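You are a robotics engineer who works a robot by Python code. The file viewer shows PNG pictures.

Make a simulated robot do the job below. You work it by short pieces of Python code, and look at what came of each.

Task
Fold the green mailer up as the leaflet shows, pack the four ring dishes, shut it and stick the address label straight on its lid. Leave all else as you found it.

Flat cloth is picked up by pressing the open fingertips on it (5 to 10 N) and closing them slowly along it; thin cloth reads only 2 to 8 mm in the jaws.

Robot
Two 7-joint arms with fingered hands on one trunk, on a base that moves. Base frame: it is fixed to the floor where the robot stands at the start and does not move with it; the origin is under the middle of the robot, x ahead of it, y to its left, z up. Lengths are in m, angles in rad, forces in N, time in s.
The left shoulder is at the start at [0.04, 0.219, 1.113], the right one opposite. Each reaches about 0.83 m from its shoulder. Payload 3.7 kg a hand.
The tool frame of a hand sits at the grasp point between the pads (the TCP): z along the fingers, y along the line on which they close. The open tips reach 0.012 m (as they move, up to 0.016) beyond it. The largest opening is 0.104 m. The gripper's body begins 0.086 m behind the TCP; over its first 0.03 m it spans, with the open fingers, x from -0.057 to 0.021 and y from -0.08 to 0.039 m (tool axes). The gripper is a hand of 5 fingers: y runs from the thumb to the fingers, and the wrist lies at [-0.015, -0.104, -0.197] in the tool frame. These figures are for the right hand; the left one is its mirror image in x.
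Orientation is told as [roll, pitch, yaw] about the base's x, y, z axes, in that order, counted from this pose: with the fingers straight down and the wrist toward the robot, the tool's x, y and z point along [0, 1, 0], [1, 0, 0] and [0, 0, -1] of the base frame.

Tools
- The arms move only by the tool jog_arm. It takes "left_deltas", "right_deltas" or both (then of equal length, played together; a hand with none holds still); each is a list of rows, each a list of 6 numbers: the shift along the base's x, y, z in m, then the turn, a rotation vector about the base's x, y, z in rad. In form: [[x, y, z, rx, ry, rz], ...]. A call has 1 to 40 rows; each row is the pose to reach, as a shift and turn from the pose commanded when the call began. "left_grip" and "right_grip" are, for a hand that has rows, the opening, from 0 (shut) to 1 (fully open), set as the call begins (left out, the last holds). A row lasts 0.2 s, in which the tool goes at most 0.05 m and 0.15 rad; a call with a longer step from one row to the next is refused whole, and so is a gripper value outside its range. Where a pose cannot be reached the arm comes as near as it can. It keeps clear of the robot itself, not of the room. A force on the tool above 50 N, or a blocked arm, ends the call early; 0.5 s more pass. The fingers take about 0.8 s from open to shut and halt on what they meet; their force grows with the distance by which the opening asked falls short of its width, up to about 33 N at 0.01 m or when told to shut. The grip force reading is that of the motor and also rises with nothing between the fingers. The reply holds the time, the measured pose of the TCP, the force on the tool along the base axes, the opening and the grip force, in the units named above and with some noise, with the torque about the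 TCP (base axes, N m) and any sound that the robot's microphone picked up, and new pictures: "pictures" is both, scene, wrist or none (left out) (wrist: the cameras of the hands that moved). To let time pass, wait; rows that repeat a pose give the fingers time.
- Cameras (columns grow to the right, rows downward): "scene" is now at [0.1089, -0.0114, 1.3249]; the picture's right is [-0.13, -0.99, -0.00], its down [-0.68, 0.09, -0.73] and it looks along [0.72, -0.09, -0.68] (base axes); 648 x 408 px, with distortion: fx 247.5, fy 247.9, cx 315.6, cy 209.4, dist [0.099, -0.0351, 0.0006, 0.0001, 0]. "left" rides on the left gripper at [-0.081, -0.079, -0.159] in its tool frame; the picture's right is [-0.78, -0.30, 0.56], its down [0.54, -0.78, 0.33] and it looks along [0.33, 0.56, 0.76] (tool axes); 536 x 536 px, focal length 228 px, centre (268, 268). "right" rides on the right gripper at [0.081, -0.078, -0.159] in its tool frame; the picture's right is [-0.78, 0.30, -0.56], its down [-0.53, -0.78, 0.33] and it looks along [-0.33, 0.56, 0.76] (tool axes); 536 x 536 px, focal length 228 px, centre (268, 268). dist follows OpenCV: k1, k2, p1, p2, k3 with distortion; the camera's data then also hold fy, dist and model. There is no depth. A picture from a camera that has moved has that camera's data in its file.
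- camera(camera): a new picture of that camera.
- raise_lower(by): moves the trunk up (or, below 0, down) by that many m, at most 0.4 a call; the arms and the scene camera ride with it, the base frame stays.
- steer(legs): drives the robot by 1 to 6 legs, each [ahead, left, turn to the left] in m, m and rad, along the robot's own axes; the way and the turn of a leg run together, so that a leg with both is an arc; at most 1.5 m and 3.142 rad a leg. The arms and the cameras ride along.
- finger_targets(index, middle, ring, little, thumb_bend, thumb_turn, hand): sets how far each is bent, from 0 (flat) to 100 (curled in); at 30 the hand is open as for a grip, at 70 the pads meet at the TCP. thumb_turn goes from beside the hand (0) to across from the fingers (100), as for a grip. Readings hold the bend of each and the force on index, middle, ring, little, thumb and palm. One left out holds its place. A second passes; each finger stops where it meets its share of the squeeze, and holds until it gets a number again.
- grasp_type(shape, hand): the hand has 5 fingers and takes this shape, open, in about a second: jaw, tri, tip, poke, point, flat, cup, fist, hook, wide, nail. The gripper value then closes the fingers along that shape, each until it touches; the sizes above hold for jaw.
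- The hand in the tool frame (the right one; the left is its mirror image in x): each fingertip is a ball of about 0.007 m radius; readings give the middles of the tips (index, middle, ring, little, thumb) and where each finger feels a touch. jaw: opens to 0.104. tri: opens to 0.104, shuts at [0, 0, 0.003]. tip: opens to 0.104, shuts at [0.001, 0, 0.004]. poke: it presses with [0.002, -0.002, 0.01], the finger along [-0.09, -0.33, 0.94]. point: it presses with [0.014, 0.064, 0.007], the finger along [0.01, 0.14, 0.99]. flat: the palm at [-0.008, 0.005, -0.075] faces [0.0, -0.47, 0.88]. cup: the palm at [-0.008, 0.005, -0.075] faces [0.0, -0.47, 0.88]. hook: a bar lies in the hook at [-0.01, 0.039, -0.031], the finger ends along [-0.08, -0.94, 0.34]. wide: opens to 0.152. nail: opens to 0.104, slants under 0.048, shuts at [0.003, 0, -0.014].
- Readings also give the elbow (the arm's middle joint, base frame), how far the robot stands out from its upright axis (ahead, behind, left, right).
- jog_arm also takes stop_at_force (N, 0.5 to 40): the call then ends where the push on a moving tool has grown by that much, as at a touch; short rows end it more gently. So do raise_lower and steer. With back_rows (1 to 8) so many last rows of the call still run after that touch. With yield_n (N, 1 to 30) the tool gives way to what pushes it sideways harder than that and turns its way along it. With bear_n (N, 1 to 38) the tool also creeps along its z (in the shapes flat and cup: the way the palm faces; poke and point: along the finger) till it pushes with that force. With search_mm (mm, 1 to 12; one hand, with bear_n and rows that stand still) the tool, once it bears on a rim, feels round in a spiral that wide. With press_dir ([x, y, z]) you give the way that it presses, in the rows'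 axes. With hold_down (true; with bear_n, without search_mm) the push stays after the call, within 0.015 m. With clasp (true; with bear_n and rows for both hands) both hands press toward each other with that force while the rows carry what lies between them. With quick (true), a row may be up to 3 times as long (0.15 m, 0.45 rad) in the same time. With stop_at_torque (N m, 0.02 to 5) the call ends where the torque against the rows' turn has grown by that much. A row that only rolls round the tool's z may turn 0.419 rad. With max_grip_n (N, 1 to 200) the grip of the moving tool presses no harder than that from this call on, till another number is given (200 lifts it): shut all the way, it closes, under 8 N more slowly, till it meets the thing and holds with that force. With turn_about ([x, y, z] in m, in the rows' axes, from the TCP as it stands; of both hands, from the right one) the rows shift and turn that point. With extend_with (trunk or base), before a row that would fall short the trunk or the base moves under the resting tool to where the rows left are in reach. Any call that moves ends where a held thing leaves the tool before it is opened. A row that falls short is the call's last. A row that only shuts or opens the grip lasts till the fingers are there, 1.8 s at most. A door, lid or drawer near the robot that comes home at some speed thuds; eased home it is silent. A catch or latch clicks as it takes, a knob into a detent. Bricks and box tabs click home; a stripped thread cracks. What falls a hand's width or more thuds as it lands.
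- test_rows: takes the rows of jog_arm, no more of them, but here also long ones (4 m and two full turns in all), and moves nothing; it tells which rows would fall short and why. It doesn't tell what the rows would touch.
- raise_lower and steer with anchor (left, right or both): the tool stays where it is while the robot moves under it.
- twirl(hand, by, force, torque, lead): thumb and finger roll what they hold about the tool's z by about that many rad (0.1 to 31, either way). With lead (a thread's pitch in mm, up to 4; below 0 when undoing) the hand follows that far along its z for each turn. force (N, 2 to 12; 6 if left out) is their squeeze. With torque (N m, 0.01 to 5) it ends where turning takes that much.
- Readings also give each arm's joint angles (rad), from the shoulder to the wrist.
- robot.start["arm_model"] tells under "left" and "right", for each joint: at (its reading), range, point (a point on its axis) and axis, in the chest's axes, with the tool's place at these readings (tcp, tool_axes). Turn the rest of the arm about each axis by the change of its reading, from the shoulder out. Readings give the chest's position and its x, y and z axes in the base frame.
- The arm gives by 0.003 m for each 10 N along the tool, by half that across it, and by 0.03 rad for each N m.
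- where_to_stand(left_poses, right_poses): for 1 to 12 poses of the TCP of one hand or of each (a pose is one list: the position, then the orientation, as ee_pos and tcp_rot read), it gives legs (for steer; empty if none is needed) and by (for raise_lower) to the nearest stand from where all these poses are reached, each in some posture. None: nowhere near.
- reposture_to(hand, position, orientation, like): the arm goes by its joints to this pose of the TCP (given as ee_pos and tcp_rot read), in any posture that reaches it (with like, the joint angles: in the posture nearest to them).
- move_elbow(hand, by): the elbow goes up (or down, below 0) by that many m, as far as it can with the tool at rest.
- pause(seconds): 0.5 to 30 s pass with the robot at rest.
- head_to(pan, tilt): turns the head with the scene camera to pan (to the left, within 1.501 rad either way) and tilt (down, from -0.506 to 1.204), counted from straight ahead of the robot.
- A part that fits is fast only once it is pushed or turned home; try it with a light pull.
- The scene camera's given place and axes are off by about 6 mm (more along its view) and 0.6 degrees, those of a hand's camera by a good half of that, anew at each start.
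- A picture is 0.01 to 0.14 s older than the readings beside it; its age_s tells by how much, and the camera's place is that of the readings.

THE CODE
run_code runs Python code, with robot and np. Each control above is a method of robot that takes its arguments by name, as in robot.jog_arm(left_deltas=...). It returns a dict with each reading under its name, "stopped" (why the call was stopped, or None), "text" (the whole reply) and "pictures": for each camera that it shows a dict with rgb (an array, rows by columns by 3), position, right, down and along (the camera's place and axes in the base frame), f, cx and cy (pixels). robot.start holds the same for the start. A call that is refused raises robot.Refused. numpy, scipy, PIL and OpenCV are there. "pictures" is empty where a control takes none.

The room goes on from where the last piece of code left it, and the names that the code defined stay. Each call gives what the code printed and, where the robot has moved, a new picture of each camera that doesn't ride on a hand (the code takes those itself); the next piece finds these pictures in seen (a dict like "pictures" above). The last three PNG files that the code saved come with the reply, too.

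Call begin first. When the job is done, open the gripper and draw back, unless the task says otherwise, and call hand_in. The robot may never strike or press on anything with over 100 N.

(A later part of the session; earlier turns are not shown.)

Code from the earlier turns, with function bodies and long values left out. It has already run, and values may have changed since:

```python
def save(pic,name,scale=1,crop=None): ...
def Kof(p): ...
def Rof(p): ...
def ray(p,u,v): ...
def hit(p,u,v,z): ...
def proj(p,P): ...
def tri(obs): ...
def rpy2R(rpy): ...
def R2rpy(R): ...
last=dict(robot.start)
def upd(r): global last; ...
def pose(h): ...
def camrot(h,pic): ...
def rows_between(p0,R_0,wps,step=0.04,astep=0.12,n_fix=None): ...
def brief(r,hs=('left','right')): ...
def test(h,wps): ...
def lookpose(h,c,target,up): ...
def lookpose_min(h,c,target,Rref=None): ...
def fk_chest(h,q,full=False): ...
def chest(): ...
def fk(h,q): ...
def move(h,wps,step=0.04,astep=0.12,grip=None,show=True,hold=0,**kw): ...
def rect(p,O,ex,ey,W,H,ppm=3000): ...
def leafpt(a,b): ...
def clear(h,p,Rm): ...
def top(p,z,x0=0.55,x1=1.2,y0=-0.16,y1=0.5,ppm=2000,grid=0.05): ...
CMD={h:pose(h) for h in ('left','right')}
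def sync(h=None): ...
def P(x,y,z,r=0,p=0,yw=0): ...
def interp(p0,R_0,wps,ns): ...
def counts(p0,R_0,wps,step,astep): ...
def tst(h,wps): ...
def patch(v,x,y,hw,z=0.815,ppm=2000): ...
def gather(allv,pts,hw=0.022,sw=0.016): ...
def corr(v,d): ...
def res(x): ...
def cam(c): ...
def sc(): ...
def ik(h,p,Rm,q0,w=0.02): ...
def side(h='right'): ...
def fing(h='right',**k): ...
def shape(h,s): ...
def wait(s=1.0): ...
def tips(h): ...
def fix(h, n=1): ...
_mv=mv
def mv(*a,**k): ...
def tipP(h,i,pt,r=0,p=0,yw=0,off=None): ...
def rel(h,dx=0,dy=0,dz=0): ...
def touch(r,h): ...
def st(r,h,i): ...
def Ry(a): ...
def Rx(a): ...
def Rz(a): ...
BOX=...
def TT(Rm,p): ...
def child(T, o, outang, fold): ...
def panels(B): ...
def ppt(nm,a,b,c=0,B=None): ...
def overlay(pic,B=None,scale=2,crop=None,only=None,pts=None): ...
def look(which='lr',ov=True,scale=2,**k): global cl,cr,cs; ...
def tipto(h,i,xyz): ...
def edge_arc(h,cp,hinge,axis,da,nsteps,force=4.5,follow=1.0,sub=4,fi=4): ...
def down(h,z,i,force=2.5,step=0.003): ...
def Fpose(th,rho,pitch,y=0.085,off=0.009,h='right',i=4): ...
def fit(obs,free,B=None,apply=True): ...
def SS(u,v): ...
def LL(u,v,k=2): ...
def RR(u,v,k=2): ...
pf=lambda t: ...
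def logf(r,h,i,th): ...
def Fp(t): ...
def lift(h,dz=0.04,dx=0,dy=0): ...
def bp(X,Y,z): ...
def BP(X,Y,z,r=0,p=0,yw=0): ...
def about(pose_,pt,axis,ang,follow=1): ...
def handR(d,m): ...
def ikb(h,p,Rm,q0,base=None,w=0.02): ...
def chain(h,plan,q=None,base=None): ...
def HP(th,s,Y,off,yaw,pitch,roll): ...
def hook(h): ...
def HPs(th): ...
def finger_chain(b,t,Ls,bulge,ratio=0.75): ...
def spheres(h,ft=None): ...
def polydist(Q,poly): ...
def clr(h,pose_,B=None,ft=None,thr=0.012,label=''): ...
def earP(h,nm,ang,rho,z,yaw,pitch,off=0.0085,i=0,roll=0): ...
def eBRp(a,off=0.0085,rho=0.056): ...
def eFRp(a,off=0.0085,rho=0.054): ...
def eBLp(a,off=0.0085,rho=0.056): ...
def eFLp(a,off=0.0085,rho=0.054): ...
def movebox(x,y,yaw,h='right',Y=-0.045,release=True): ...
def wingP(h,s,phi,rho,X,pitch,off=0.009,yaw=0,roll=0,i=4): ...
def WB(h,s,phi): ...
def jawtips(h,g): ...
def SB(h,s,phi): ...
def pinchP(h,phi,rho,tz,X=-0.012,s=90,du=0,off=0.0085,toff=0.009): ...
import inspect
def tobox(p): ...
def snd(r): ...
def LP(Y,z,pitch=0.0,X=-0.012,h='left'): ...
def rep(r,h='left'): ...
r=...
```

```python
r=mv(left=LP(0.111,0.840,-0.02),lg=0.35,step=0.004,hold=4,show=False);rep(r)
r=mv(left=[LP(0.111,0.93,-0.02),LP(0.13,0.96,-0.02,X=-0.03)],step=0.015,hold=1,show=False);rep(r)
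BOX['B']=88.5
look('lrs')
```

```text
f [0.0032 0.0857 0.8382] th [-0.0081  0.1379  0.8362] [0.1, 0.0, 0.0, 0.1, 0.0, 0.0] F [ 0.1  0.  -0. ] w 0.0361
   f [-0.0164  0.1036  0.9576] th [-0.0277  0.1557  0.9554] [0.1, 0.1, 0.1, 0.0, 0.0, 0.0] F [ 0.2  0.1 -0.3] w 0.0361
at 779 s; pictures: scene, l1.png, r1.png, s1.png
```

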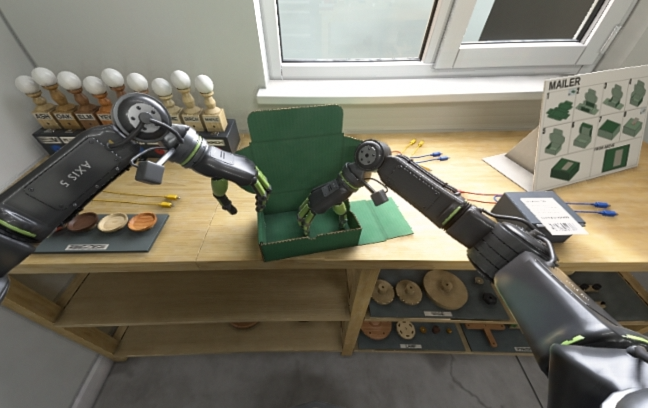

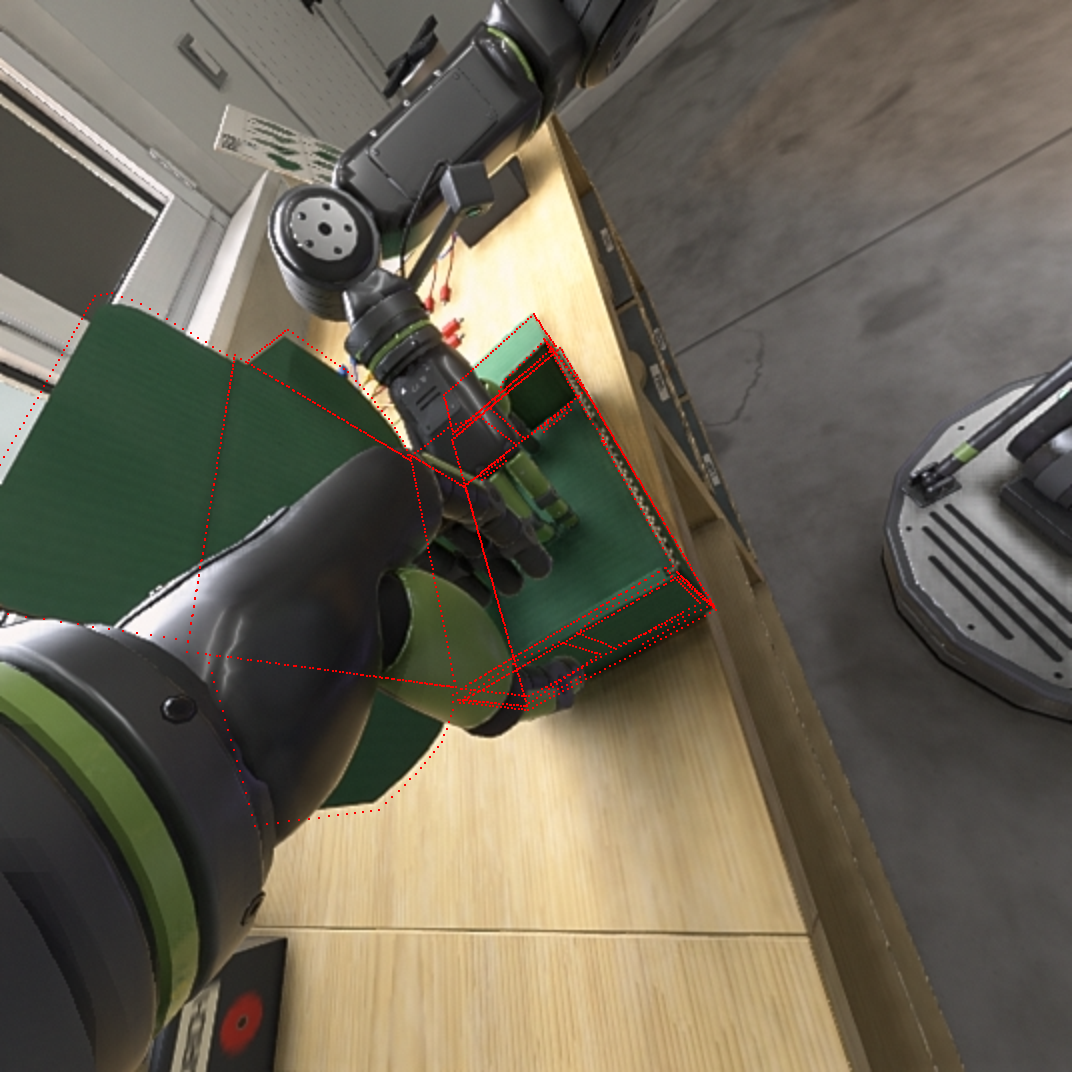

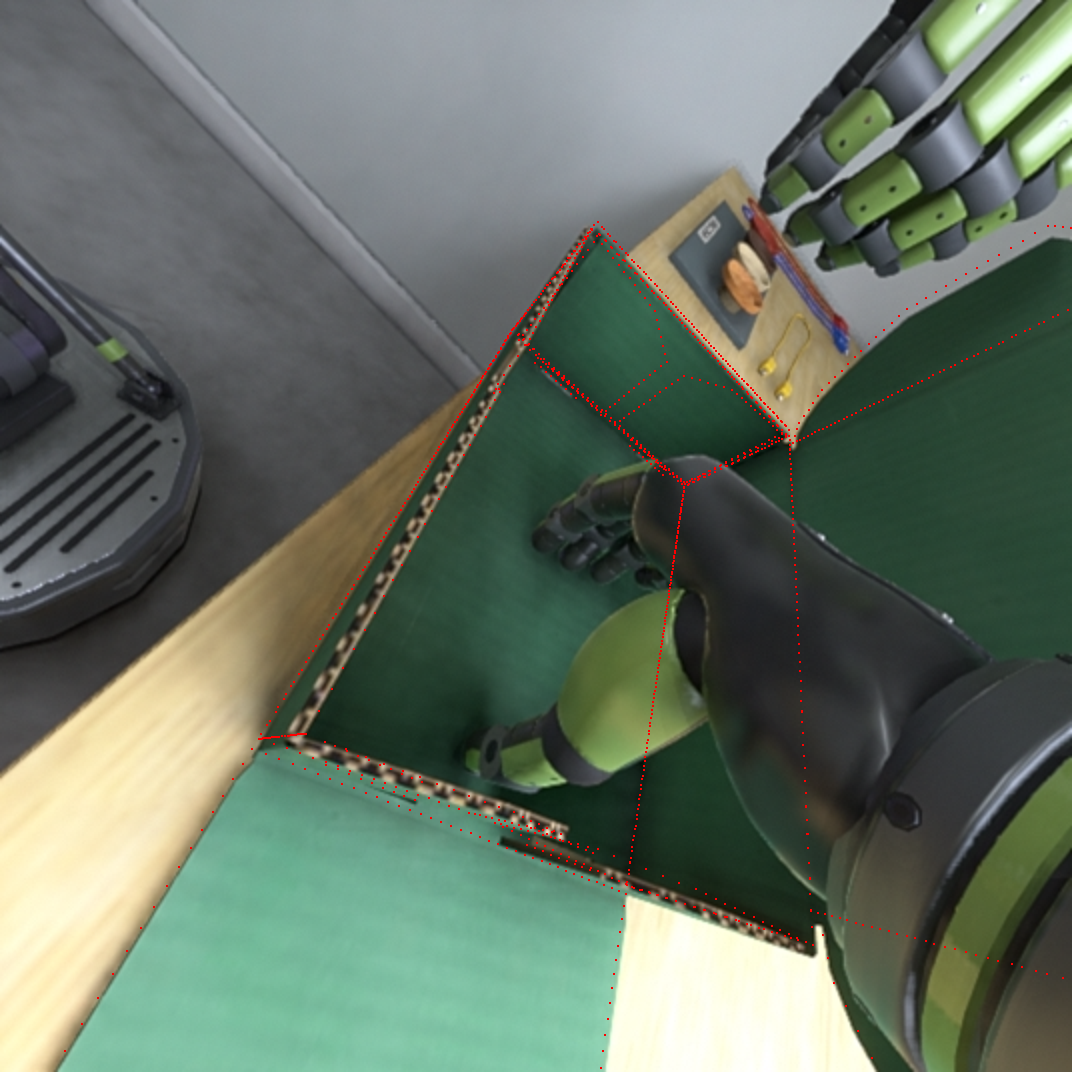

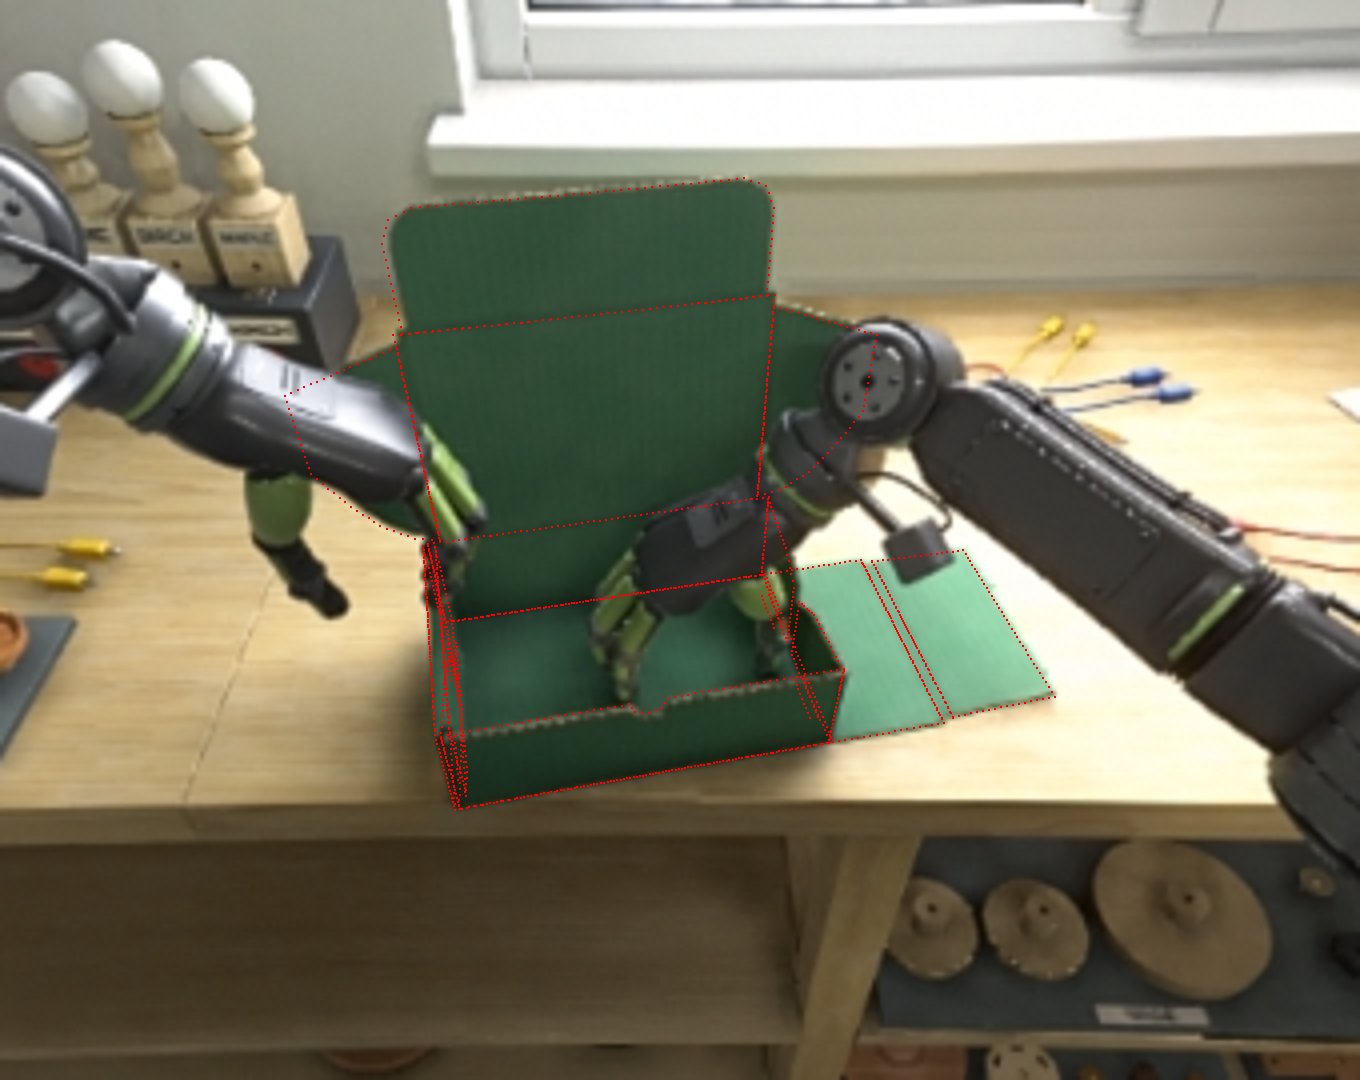

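```python
d=Rz(BOX['yaw'])@np.array([0,-0.0025,0]);BOX['x']+=d[0];BOX['y']+=d[1]
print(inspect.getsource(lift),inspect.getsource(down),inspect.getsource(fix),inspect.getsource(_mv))
r=mv(left=[LP(0.20,1.0,-0.02,X=-0.10)],step=0.02,show=False)
lift('right',0.06)
r=mv(right=[BP(-0.03,-0.047,0.95,0,0,1.57)],step=0.015,show=False)
wp=[BP(-0.077,-0.045,0.96,0,0,1.0),BP(-0.077,-0.045,0.95,0,0,0)]
tst('right',wp)
print(last['right_joint angles'],last['left_joint angles'])
print({k:v for k,v in last.items() if 'base' in k or 'chest' in k or 'trunk' in k})
```

```text
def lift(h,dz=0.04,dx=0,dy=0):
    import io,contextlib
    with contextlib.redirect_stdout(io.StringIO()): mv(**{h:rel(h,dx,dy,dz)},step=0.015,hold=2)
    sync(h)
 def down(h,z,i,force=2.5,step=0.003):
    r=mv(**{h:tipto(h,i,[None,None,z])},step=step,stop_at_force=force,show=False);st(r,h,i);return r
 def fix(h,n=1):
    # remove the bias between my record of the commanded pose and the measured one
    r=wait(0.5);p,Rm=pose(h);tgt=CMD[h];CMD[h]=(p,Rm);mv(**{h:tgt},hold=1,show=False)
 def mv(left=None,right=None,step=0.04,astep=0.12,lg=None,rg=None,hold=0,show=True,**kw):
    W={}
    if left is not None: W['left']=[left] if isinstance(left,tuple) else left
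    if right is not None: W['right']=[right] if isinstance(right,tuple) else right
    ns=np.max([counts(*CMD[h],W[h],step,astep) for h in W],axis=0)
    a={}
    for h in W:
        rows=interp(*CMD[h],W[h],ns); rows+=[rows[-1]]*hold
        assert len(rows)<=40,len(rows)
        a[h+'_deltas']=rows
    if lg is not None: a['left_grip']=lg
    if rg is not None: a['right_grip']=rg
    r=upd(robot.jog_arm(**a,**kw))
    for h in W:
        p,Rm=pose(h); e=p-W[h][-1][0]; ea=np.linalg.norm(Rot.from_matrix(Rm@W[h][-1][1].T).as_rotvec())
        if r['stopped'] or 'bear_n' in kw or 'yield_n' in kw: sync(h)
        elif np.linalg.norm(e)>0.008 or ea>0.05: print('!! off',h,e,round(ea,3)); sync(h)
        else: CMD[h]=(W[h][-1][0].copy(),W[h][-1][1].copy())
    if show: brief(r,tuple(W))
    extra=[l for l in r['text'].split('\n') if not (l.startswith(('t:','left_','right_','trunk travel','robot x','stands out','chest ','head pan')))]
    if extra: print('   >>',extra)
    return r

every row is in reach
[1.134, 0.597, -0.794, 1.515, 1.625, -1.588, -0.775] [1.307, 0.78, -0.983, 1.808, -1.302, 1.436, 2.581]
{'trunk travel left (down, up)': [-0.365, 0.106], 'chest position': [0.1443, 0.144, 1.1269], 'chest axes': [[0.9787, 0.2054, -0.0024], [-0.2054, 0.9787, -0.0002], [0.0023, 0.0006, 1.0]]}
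at 784 s; pictures: scene
```

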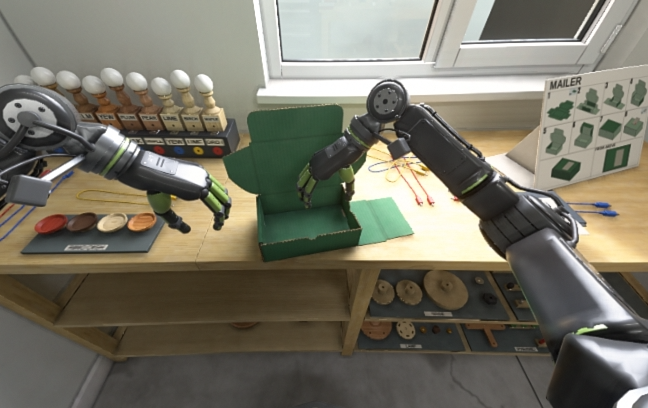

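```python
r=mv(right=wp,step=0.02,astep=0.12)
shape('right','tri');r=mv(right=wp[-1],rg=0.4,hold=5);fix('right')
look('rs')
```

```text
t=787.2 stopped=None
 right p=[0.611  0.1093 0.9524] rpy=[0.001 0.002 0.207] F=[ 0.4 -0.3 -0.1] w=0.0782
right tri [[0.0077, 0.0572, 0.0024], [-0.0077, 0.0594, 0.0041], [-0.0249, -0.0071, -0.0502], [-0.0358, -0.0102, -0.0555], [0.0, -0.0589, 0.0016]] [31.0, 30.0, 92.0, 93.0, 30.0, 97.0]
t=790.4 stopped=None
 right p=[0.6109 0.1093 0.9521] rpy=[0.001 0.001 0.211] F=[-0.4  0.3 -0.2] w=0.0411
at 791 s; pictures: scene, r1.png, s1.png
```

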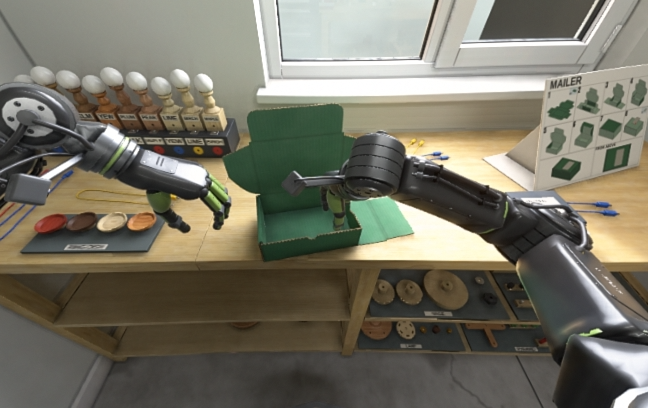

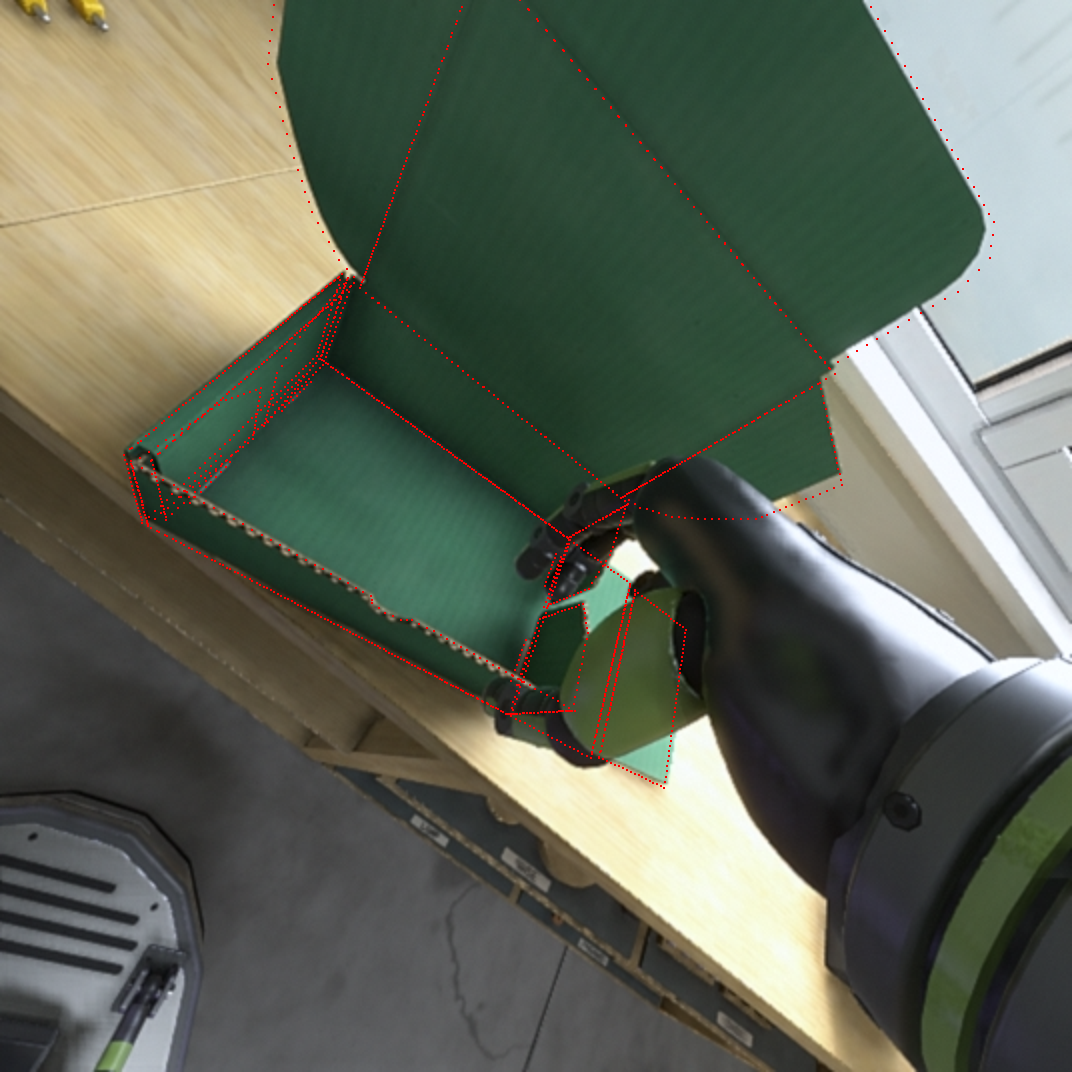

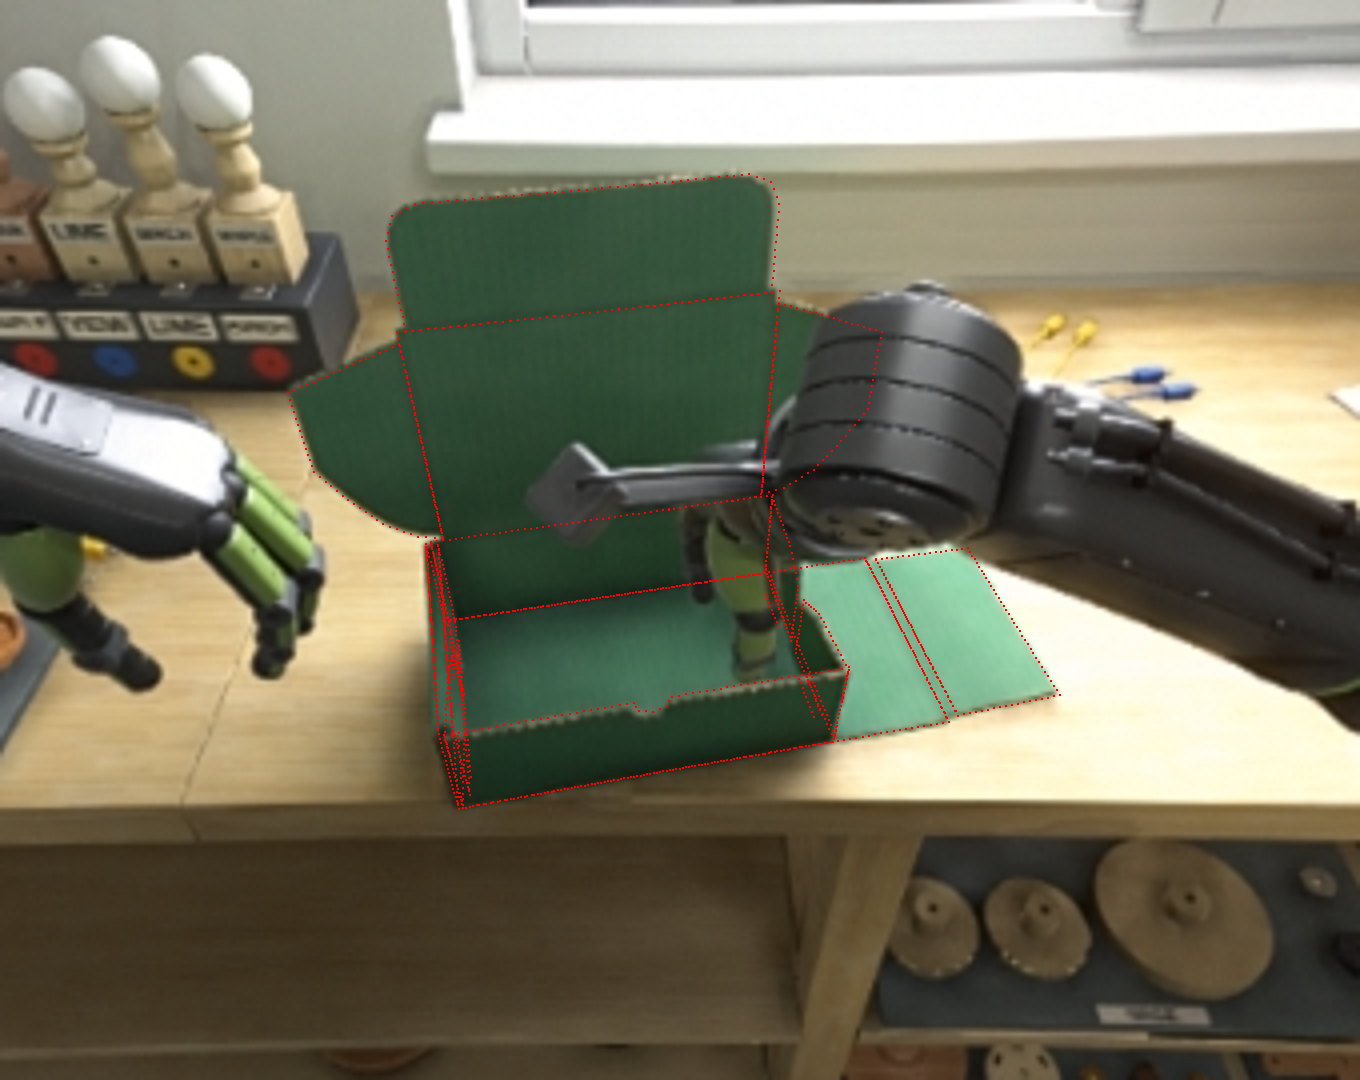

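```python
movebox(0.673,0.175,-0.23)
look('lrs')
```

```text
tip [0.5994 0.1065 0.8681] [5.5, 4.3, 0.1, 0.1, 9.7, 0.0] ['right_touch: [[0.0093, -0.001, 0.0047], [-0.0085, -0.0013, 0.0037], -, -, [0.0001, -0.0044, 0.002]]']
t=799.9 stopped=None
 right p=[0.5861 0.1489 0.8707] rpy=[-0.007  0.003 -0.224] F=[-0.1  0.1 -0.1] w=0.0000
  tip [0.576  0.1509 0.8677] [4.0, 7.3, 0.0, 0.1, 11.1, 0.0] ['right_touch: [[0.007, -0.0031, 0.0036], [-0.009, -0.0006, 0.0039], -, -, [0.0002, -0.0059, 0.0018]]']
at 804 s; pictures: scene, l1.png, r1.png, s1.png
```

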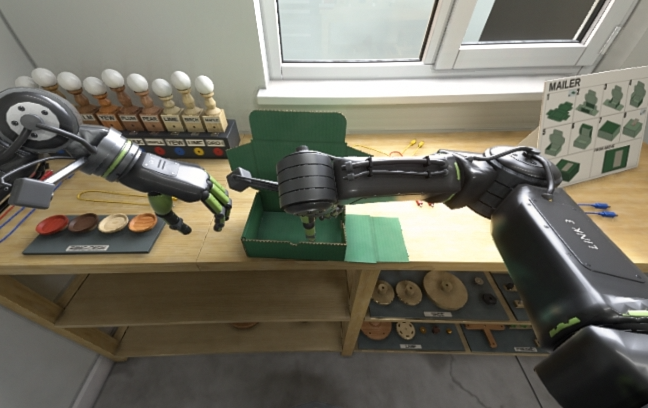

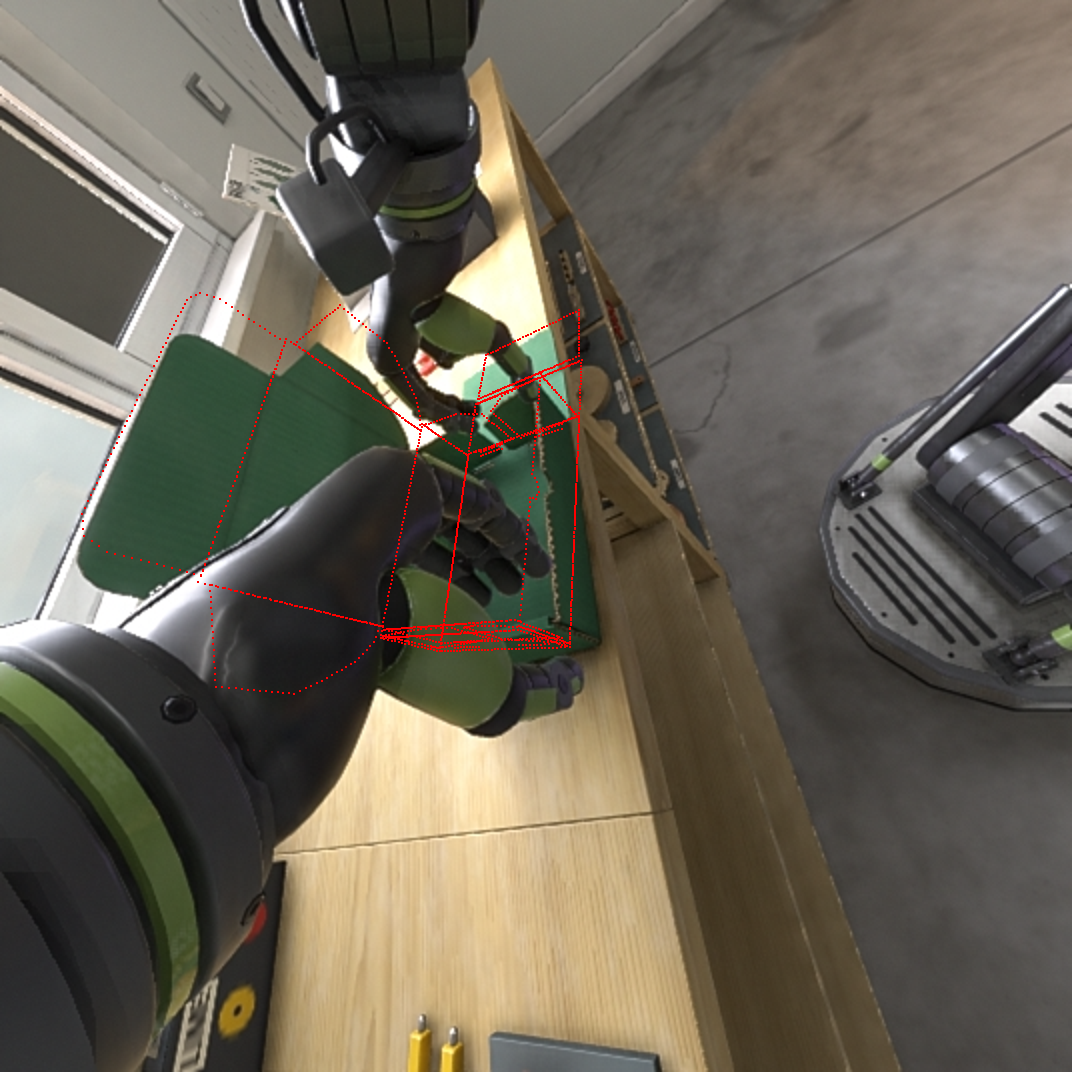

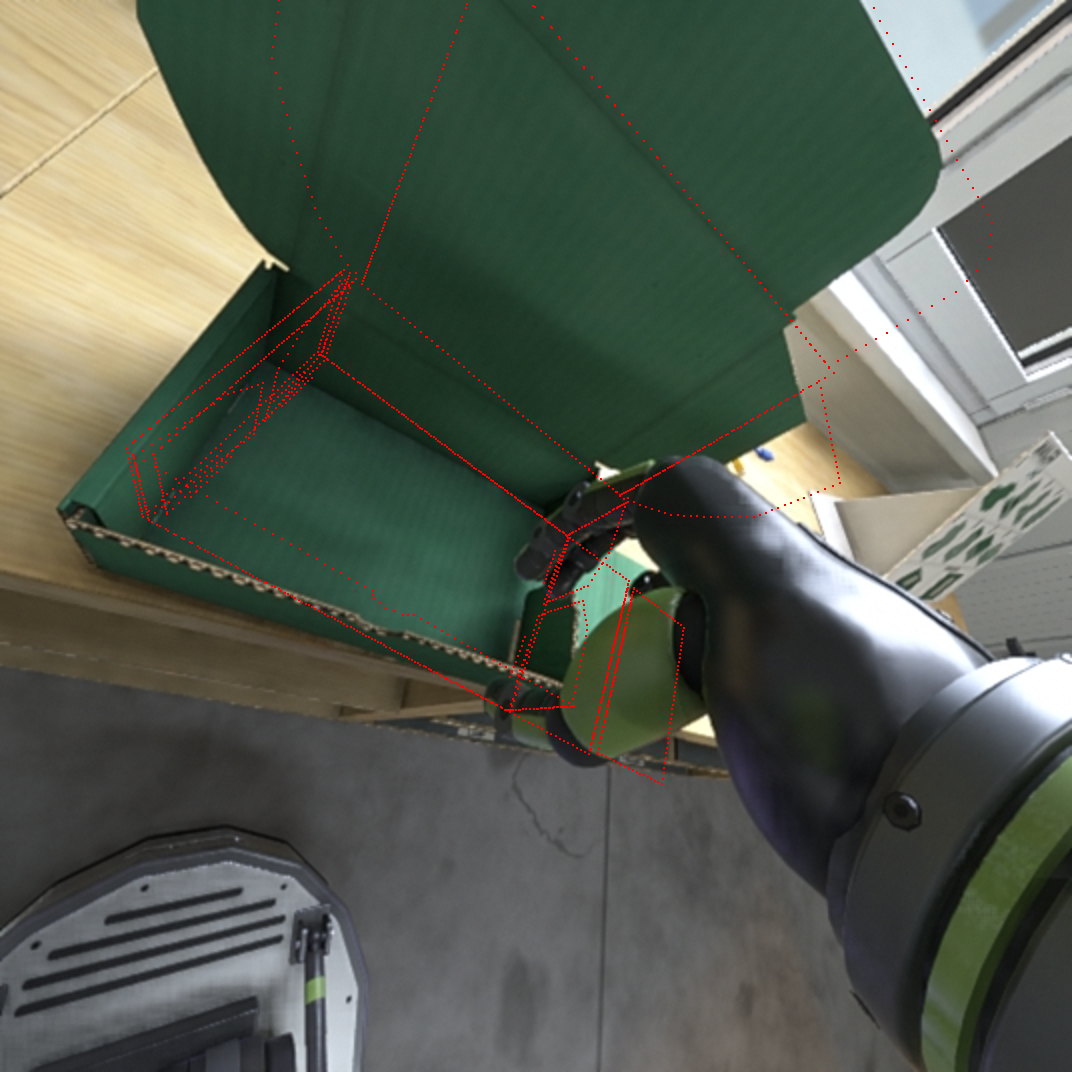

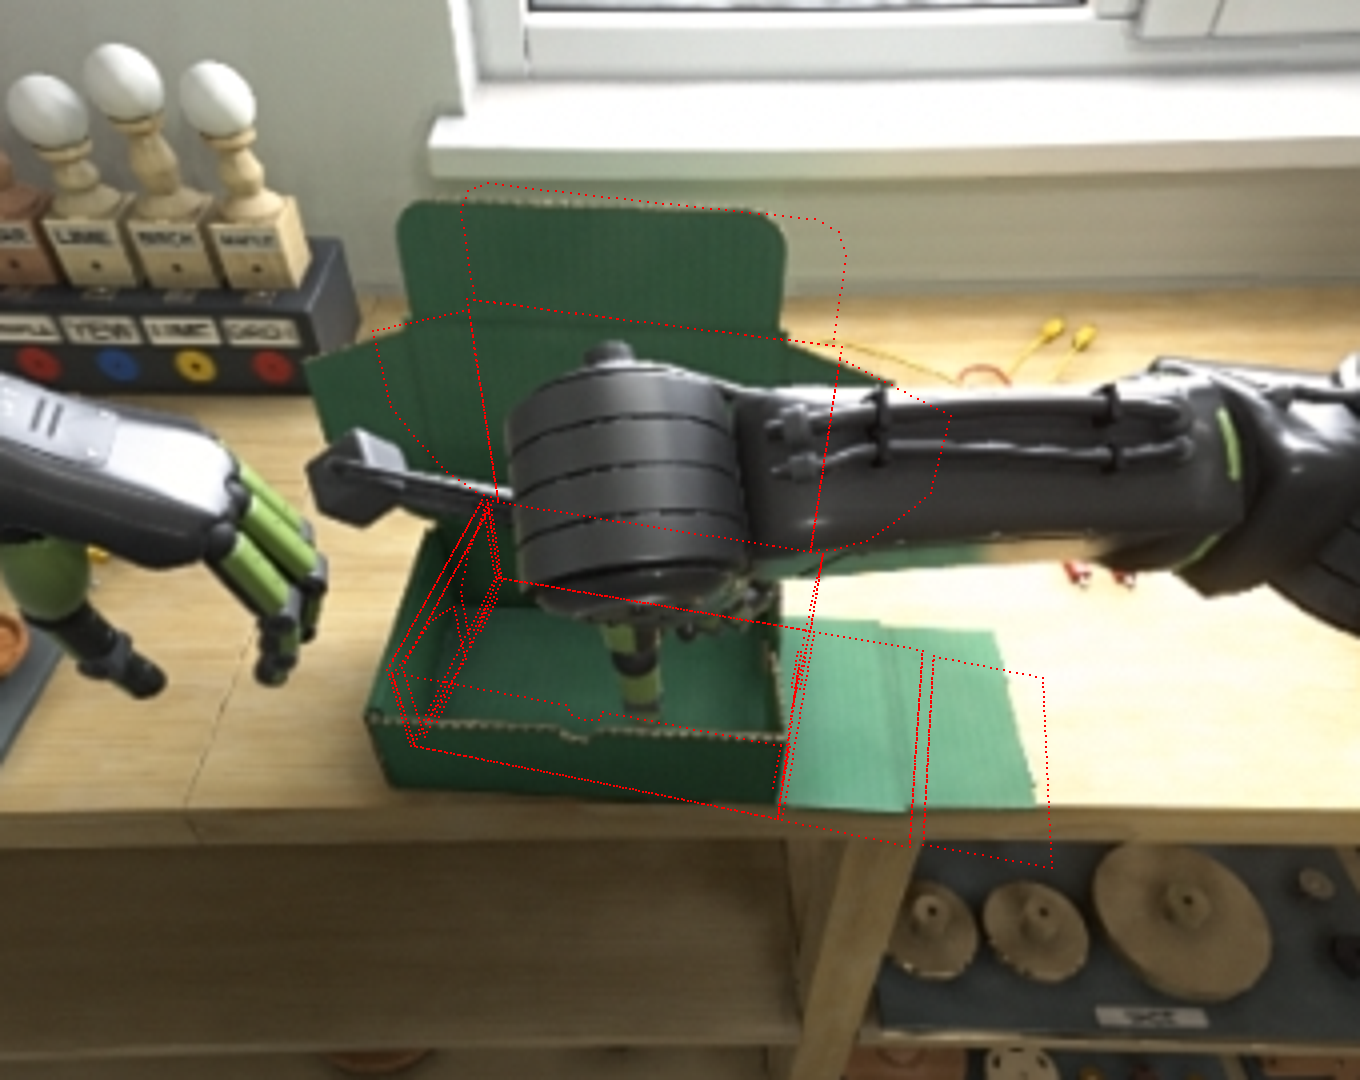

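```python
fit([SS(393,787)+('base',-0.077,0.118),SS(1038,805)+('bR',0.0705,-0.071),SS(994,632)+('bR',0.0705,0.071),SS(780,805)+('base',-0.077,-0.118),RR(62,505)+('sL',0.074,0.077),RR(263,262)+('sL',0.074,-0.077)],['x','y','yaw'])
r=mv(right=BP(-0.077,-0.012,0.95),step=0.02,astep=0.1)
shape('right','jaw');r=mv(right=BP(-0.077,-0.012,0.95),rg=0.35,hold=6);fix('right')
look('rs')
```

```text
{'x': np.float64(0.6664), 'y': np.float64(0.1911), 'yaw': np.float64(-0.0527)} res [-0.1 -0.4  0.1  0.7  0.1 -0.4  0.2 -0.7 -0.3  0.6  0.5 -1. ]
t=804.7 stopped=None
 right p=[0.588  0.1829 0.9487] rpy=[-0.002  0.007 -0.052] F=[ 0.4  0.5 -0.3] w=0.0420
right jaw [[0.0073, 0.0575, 0.0029], [-0.0106, 0.0589, 0.0044], [-0.0278, 0.0512, 0.0025], [-0.0449, 0.0498, -0.0156], [0.0006, -0.0581, 0.0018]] [31.0, 30.0, 36.0, 38.0, 34.0, 97.0]
t=808.4 stopped=None
 right p=[0.5882 0.1829 0.9484] rpy=[-0.001  0.006 -0.054] F=[-0.3  0.1 -0.3] w=0.0382
at 810 s; pictures: scene, r1.png, s1.png
```

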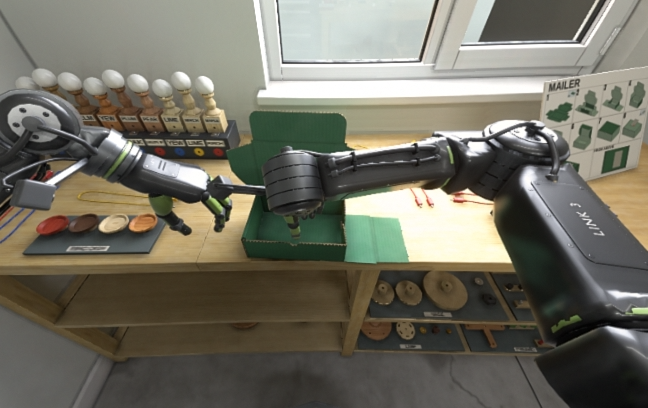

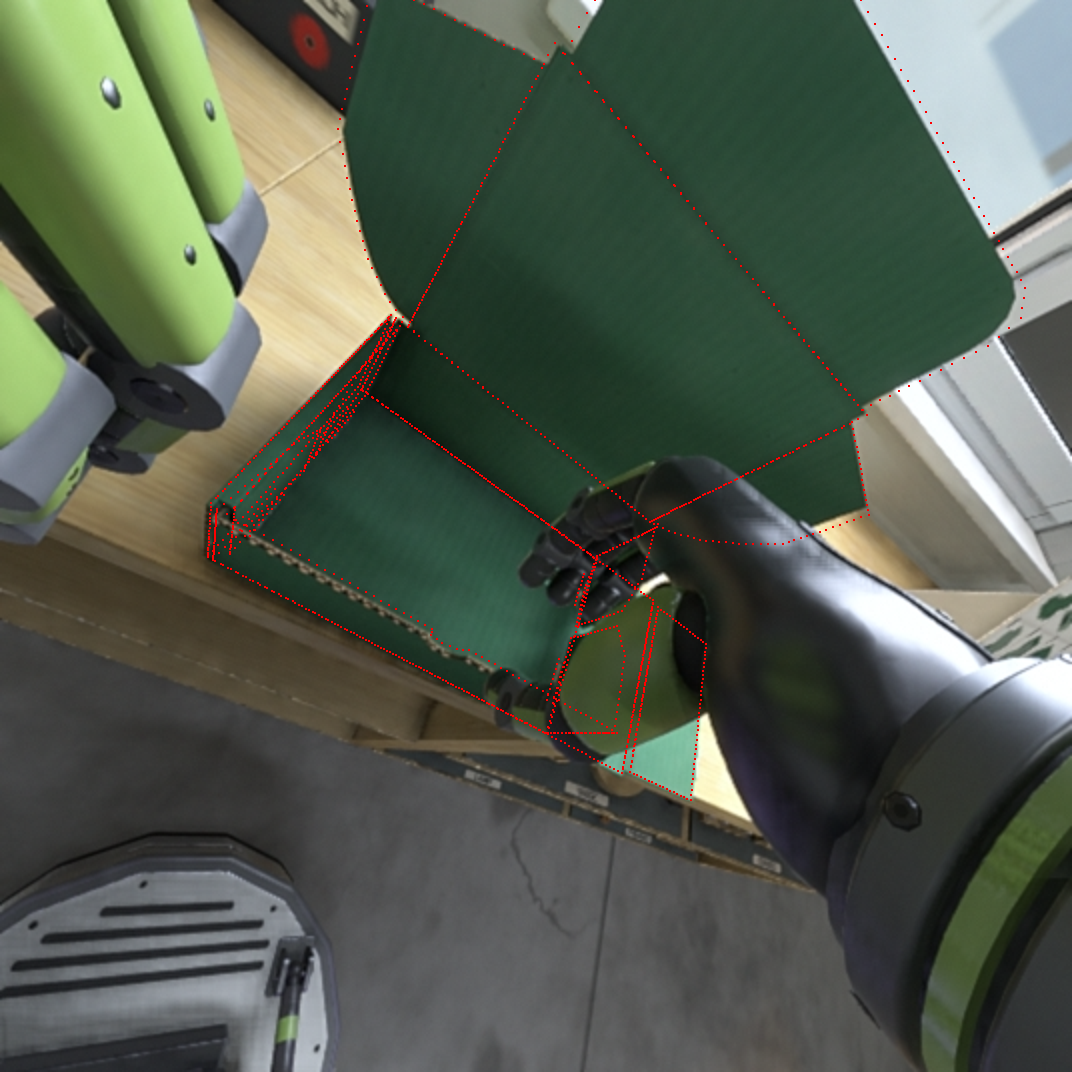

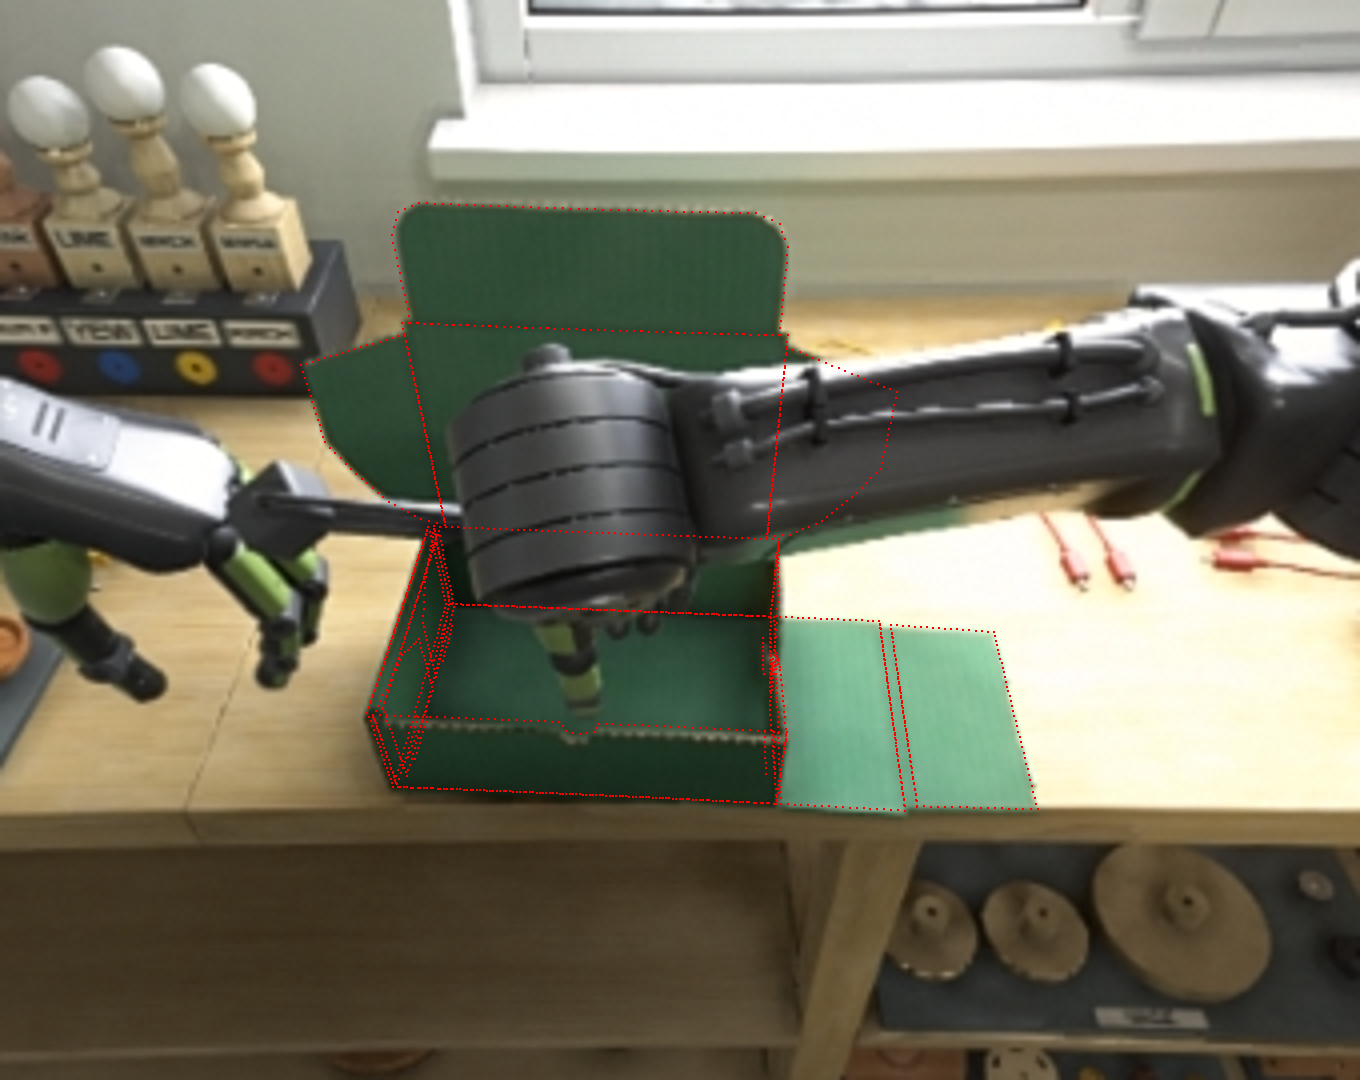

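```python
mv(left=rel('left',0.0,0.07,0.0),step=0.02,show=False)
old=dict(BOX)
g=BP(-0.0785,-0.012,0.866);mv(right=g,step=0.01,hold=1,show=False)
r=mv(right=g,rg=0,max_grip_n=15,hold=5,show=False);st(r,'right',4)
wps=[]
for k in (0.5,1):
    BOX.update(x=old['x']+(0.673-old['x'])*k,y=old['y']+(0.18-old['y'])*k,yaw=old['yaw']+(-0.215-old['yaw'])*k);wps.append(BP(-0.0785,-0.012,0.8665))
r=mv(right=wps,step=0.004,astep=0.02,hold=2);st(r,'right',4)
look('rs')
```

```text
tip [0.5804 0.1852 0.8627] [6.5, 5.5, 0.9, 0.0, 13.0, 0.1] ['right_touch: [[0.0064, -0.0001, 0.0039], [-0.0097, -0.0011, 0.0045], [-0.0269, -0.0034, -0.0004], -, [0.0001, -0.0033, 0.0026]]']
t=819.6 stopped=None
 right p=[0.5938 0.184  0.8671] rpy=[-0.006 -0.002 -0.21 ] F=[-1.2 -0.5  0. ] w=0.0000
  tip [0.5859 0.1857 0.8644] [6.4, 6.2, 1.2, 0.1, 13.6, 0.0] ['right_touch: [[0.0057, -0.0002, 0.0037], [-0.0094, -0.0013, 0.0041], [-0.0274, -0.0024, 0.0008], -, [0.0001, -0.0033, 0.0029]]']
at 820 s; pictures: scene, r1.png, s1.png
```

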